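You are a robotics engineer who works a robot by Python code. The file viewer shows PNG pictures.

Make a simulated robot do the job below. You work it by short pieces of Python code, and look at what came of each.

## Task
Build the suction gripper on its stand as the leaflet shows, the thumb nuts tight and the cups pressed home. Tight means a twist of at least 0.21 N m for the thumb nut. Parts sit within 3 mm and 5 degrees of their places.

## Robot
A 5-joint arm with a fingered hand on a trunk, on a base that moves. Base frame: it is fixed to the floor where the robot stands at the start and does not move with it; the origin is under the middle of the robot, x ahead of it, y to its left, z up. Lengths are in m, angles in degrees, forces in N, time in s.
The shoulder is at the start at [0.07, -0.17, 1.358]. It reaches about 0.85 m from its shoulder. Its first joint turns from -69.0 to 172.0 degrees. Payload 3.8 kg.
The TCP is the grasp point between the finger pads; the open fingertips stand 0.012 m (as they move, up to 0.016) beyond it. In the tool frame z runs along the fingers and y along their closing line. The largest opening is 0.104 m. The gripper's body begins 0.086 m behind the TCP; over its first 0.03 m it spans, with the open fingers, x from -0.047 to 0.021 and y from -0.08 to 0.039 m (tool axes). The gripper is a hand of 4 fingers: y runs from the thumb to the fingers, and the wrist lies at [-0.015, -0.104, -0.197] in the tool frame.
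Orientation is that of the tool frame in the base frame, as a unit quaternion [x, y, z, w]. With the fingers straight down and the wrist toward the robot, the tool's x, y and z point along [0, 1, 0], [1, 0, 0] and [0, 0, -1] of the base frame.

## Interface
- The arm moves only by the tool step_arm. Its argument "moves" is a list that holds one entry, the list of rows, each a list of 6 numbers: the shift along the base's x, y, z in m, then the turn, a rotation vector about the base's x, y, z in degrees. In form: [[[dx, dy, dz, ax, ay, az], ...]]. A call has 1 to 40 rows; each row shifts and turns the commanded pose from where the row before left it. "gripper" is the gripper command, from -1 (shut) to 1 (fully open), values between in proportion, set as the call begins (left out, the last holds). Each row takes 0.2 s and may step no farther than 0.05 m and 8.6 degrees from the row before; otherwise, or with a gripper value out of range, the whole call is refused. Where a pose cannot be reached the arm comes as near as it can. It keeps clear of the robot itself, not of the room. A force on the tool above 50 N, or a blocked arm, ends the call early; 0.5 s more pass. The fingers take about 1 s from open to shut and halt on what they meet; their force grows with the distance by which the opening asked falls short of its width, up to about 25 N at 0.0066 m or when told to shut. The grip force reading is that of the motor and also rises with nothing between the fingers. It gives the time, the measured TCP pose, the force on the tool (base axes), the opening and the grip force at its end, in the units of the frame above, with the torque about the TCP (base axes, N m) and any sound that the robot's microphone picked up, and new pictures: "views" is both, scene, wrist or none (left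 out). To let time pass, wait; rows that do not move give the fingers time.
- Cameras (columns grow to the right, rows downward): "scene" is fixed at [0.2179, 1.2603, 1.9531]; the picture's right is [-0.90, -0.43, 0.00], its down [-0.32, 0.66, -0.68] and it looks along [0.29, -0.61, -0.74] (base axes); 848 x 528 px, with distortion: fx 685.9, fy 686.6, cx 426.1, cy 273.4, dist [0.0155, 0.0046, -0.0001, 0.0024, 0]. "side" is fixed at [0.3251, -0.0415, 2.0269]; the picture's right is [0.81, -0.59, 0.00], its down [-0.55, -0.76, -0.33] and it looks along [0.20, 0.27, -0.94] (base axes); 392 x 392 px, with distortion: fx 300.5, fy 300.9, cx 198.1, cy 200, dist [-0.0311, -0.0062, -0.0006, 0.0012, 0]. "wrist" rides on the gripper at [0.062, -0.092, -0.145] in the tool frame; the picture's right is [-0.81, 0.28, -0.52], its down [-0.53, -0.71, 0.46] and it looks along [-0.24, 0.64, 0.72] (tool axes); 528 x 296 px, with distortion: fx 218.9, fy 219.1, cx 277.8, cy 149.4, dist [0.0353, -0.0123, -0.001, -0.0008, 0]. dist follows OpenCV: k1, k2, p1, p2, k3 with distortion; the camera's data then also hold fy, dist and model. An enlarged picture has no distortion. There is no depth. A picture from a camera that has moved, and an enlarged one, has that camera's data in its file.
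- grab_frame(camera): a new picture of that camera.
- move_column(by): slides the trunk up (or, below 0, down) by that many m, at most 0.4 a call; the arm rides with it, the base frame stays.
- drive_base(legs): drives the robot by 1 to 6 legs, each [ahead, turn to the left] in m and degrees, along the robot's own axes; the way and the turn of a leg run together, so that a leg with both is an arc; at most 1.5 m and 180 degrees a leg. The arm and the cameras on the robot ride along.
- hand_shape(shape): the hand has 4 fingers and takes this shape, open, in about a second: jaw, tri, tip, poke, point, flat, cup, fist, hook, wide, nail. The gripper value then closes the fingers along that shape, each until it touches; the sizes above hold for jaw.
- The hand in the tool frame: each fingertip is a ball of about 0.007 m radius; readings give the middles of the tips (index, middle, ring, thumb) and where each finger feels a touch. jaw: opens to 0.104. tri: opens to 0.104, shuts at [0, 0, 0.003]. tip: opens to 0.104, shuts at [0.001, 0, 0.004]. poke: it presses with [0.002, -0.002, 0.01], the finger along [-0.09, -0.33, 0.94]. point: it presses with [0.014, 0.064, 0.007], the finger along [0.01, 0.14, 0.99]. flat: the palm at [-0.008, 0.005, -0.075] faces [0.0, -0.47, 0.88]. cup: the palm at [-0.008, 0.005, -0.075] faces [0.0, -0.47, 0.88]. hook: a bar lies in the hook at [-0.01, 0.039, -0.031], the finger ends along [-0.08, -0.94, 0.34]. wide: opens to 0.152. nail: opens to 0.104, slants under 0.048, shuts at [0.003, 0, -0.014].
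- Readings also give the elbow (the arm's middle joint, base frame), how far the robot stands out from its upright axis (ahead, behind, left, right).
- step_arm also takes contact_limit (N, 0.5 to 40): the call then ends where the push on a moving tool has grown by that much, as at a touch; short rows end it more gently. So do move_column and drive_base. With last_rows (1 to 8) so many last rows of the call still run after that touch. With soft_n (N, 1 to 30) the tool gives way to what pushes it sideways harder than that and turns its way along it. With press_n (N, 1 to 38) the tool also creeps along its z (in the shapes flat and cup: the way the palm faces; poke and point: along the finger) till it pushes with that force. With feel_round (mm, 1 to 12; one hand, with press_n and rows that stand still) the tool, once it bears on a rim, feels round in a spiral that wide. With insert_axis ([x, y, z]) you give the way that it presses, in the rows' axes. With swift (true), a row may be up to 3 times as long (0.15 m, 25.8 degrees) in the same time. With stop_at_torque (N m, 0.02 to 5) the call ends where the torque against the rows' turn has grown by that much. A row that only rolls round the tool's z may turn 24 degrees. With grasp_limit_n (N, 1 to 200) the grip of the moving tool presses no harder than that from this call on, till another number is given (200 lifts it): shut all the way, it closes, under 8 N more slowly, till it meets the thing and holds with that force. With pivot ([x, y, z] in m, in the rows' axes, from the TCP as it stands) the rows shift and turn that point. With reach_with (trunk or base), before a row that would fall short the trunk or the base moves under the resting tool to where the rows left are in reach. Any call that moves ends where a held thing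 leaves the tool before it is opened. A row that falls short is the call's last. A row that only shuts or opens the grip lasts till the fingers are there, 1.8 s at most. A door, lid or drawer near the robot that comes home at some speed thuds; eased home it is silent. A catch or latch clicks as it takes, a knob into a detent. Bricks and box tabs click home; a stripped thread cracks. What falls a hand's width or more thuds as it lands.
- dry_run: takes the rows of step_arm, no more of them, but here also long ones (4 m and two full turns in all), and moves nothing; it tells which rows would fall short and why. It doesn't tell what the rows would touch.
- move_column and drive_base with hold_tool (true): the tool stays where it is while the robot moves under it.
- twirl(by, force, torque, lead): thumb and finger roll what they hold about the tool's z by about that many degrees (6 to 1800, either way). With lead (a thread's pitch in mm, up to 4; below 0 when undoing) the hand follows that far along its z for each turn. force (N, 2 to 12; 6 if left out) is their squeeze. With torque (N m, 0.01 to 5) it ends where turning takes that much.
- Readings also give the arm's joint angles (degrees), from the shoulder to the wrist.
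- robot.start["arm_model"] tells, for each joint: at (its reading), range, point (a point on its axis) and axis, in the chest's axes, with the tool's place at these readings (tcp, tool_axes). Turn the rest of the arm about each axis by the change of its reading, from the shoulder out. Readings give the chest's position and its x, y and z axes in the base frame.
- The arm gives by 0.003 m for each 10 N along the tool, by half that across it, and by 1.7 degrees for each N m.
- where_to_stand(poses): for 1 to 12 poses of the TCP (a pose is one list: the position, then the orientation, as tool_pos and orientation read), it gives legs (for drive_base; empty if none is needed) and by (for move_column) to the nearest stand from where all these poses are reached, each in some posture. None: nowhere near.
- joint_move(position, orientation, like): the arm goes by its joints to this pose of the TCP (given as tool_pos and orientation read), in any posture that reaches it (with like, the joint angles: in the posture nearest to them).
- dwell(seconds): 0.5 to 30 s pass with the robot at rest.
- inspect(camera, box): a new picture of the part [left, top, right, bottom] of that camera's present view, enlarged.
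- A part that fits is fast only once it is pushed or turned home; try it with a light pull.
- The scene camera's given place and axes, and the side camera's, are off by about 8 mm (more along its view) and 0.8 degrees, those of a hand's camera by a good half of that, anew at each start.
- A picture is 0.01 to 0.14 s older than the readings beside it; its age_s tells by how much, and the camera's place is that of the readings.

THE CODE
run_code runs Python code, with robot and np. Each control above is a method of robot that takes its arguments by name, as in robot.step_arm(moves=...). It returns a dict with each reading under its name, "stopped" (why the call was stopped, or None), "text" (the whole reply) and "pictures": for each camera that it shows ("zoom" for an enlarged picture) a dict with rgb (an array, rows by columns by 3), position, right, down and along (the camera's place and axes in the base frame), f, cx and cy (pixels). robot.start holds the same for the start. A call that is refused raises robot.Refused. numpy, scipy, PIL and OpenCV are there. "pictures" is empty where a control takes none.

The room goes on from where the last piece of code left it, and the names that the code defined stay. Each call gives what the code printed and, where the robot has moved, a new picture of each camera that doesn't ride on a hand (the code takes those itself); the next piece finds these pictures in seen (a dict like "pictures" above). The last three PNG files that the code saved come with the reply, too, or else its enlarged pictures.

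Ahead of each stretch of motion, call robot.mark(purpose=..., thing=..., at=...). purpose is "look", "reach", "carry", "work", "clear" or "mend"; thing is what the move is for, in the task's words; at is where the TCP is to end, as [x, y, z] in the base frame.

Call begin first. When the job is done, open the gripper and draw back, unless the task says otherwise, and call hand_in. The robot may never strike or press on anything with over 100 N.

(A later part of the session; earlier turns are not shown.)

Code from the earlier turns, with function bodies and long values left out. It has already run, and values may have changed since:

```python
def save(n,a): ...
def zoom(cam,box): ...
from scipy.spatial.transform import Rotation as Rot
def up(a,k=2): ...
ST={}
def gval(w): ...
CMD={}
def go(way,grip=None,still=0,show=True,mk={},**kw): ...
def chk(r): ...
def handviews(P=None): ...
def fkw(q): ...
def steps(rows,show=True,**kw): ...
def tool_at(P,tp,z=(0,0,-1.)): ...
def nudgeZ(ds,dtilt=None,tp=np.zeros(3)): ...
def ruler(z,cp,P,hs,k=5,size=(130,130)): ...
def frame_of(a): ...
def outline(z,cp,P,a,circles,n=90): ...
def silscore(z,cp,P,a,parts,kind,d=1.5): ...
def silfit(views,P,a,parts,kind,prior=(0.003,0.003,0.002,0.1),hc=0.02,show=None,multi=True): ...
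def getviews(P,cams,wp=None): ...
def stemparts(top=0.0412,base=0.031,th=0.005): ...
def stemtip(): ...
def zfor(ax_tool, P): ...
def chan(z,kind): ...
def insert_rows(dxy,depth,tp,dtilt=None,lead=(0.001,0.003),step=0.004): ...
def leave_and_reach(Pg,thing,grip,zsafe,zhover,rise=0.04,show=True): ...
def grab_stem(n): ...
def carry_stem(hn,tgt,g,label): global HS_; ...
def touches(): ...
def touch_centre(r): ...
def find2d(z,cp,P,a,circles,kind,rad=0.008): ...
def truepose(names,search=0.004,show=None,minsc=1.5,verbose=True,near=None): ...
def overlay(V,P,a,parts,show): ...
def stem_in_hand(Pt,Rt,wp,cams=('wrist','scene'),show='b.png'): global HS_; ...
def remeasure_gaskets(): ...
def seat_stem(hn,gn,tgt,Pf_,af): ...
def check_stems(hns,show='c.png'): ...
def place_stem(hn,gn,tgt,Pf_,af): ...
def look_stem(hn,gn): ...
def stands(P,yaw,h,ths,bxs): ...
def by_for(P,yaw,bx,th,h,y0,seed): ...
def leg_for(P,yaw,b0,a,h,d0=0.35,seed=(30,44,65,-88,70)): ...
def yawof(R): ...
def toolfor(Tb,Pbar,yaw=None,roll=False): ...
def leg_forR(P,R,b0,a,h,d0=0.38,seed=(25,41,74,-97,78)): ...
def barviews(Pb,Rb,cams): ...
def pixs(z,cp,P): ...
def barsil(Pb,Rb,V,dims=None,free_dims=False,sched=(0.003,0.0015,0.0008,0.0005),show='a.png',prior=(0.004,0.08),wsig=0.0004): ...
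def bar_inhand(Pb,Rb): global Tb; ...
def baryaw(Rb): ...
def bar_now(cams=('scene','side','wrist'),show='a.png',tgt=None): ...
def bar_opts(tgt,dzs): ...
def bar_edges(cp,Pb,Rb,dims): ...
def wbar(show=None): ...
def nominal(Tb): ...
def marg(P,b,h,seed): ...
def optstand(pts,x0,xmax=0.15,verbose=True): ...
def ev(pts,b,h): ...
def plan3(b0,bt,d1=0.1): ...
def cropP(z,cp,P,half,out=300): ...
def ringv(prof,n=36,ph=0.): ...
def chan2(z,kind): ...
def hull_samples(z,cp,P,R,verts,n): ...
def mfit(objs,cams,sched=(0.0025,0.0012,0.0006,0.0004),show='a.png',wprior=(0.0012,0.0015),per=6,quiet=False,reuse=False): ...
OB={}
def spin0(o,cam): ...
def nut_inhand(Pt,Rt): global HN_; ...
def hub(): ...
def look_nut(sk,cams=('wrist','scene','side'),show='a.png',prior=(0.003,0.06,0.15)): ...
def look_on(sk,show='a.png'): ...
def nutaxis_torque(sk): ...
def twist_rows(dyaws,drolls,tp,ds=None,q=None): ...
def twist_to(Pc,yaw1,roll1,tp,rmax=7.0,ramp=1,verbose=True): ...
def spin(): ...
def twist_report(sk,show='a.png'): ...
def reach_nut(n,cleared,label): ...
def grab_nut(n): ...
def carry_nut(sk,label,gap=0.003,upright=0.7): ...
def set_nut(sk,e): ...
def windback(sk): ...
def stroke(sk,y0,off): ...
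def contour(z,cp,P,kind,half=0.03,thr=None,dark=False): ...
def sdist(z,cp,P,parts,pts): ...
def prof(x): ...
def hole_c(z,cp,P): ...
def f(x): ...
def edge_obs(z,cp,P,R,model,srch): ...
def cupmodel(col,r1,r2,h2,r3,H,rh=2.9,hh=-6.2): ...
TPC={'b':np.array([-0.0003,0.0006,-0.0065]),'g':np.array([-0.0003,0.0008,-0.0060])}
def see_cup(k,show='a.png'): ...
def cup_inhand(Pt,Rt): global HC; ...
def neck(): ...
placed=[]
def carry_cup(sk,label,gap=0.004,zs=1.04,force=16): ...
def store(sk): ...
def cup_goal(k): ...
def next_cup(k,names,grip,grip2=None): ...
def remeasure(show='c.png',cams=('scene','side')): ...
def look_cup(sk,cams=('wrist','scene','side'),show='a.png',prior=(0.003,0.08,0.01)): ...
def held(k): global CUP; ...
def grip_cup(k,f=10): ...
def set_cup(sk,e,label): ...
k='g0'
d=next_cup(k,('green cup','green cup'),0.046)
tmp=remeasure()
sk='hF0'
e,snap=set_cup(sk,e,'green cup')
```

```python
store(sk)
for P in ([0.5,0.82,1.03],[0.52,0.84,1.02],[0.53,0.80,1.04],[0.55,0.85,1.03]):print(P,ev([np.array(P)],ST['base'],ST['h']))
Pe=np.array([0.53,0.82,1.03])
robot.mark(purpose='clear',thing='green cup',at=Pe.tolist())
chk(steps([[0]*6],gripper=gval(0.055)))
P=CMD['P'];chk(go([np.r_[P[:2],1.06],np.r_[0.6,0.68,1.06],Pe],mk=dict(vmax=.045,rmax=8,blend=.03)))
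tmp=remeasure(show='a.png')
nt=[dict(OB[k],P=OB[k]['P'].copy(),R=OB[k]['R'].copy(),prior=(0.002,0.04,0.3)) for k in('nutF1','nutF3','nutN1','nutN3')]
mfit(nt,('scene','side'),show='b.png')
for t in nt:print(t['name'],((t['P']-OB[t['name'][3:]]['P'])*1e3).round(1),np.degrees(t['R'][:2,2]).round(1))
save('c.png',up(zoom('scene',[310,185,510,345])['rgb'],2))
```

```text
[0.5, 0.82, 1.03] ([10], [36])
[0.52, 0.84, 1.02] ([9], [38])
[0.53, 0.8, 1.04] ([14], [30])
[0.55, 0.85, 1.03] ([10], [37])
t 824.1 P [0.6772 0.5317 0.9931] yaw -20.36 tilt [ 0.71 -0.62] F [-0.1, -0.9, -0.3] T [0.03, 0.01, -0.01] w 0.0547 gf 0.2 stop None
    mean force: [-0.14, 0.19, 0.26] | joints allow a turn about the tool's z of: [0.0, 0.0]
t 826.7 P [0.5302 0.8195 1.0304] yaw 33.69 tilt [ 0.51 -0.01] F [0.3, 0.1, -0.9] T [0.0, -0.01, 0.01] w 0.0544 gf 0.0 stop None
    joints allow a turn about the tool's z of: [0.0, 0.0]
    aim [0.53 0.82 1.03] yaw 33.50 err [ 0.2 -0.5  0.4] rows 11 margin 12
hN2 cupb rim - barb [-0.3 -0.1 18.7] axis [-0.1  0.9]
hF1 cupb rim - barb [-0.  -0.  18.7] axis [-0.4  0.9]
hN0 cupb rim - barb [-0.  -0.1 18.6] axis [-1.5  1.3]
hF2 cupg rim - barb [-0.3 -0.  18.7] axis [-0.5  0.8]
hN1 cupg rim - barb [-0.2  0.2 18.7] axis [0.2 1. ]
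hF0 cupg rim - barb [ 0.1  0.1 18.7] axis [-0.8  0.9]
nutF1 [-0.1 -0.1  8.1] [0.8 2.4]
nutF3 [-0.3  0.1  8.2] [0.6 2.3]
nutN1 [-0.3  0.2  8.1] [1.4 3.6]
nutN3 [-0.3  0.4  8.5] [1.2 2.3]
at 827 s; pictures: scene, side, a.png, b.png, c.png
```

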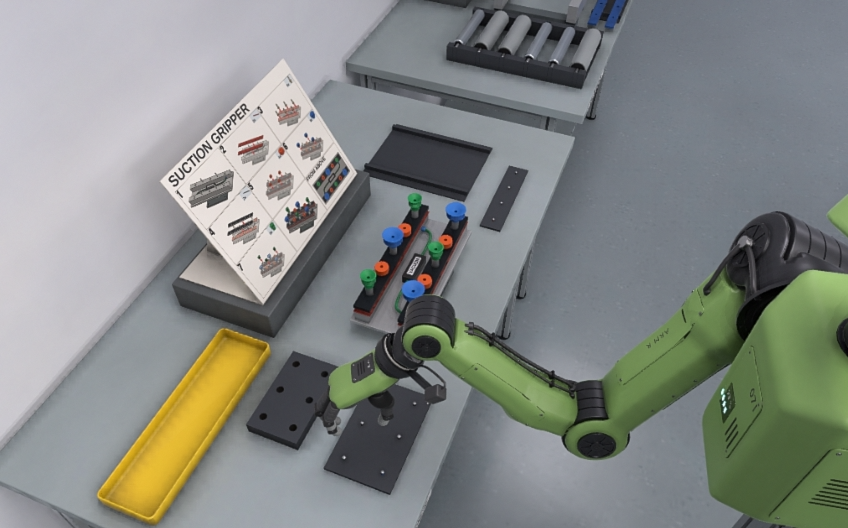

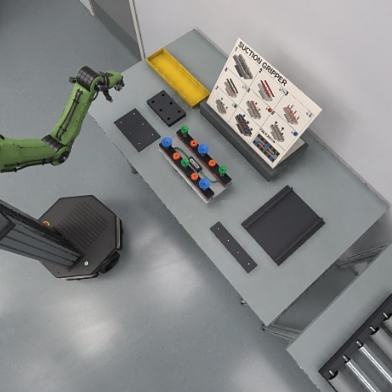

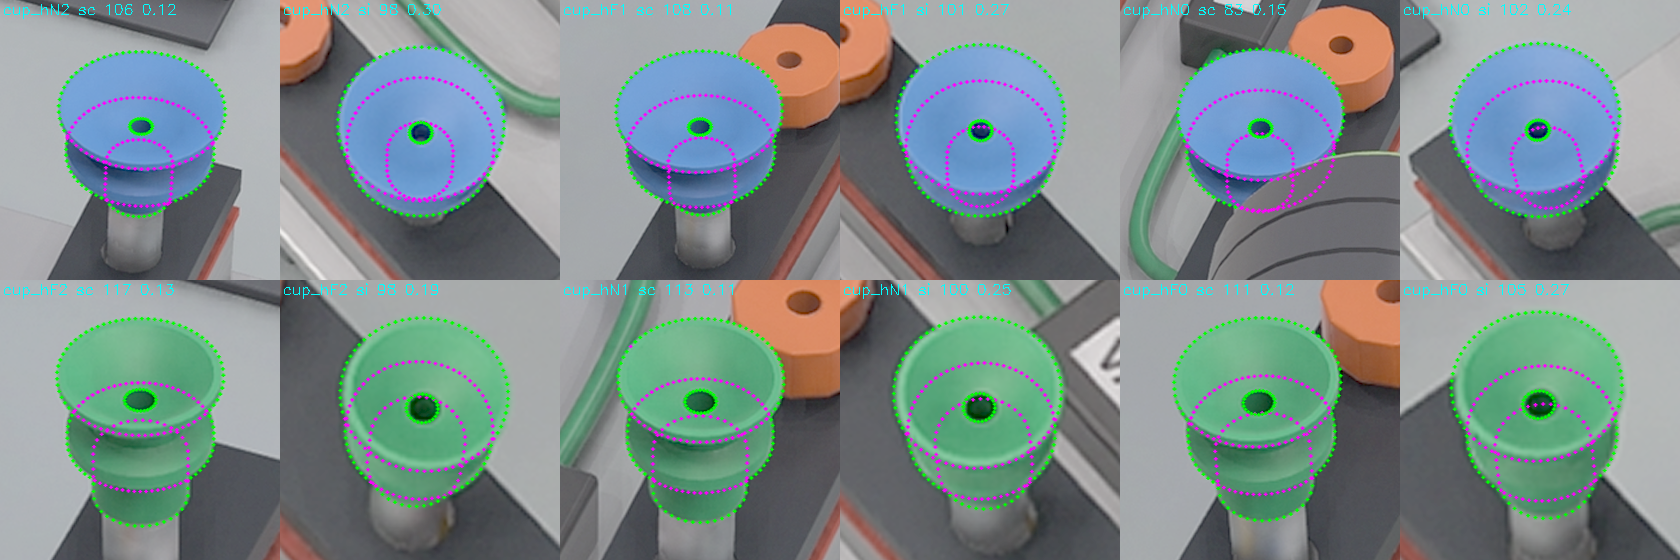

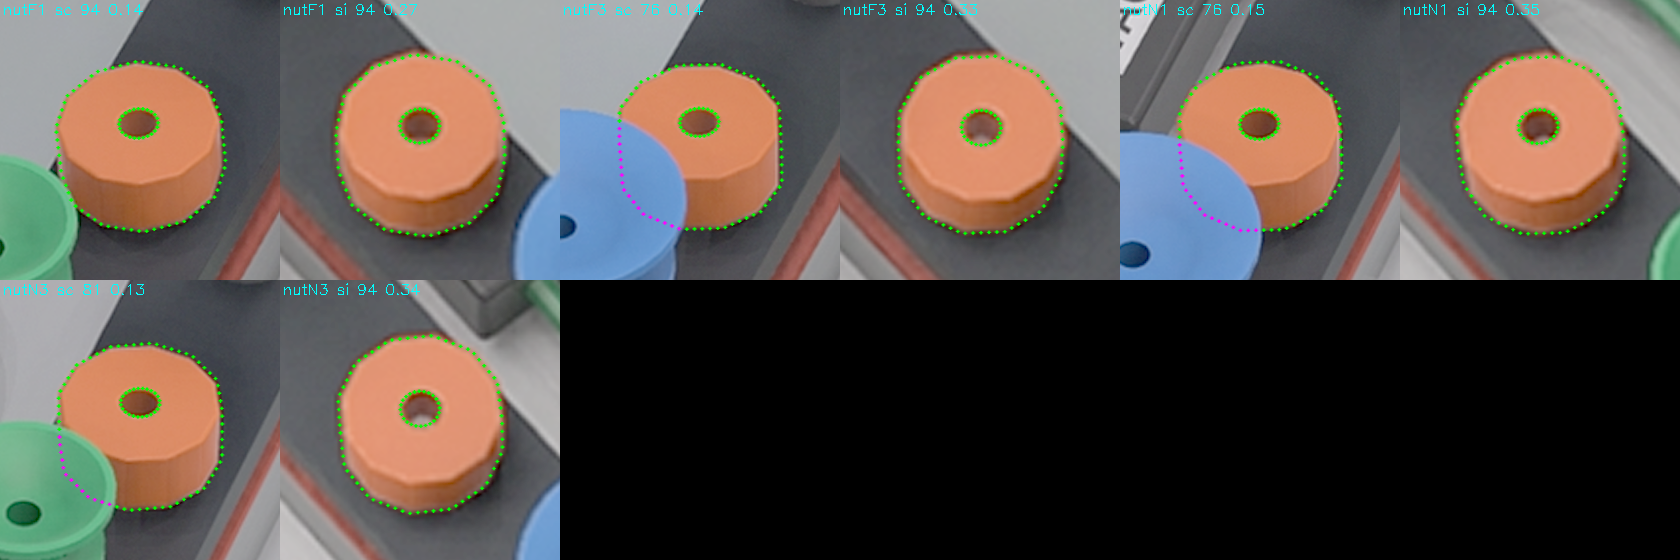

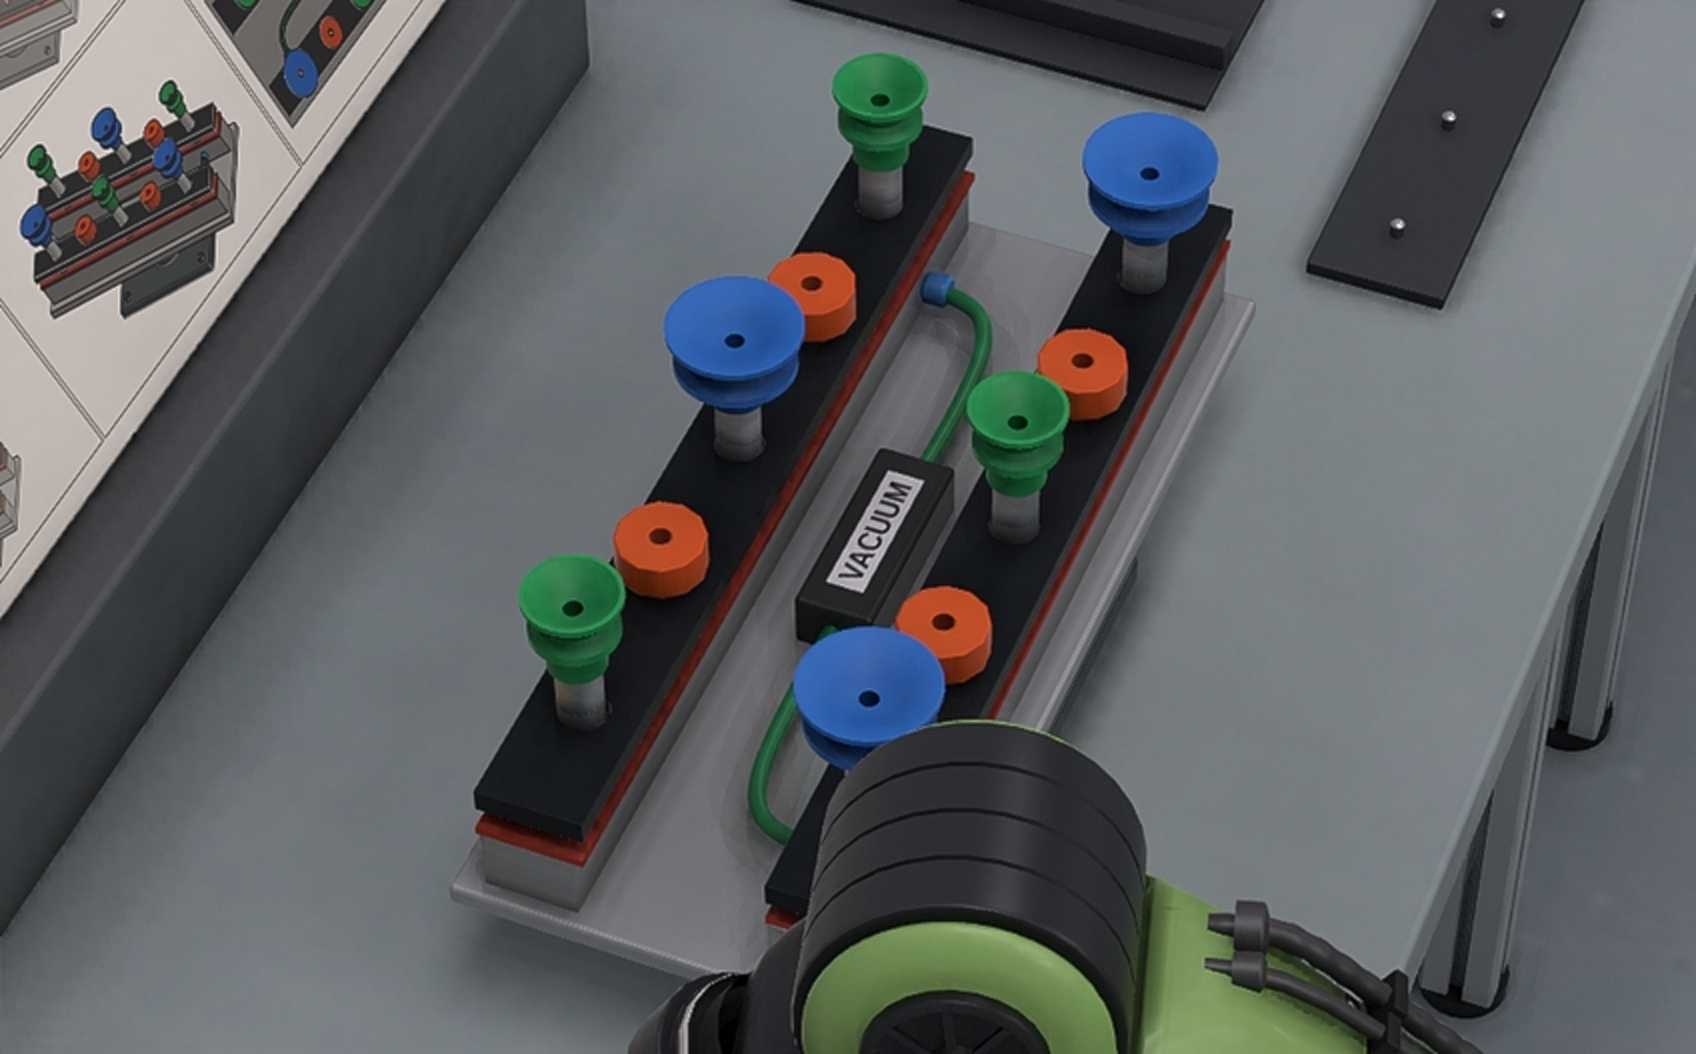

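Request:
hand_in()

```text
Handed in.
```

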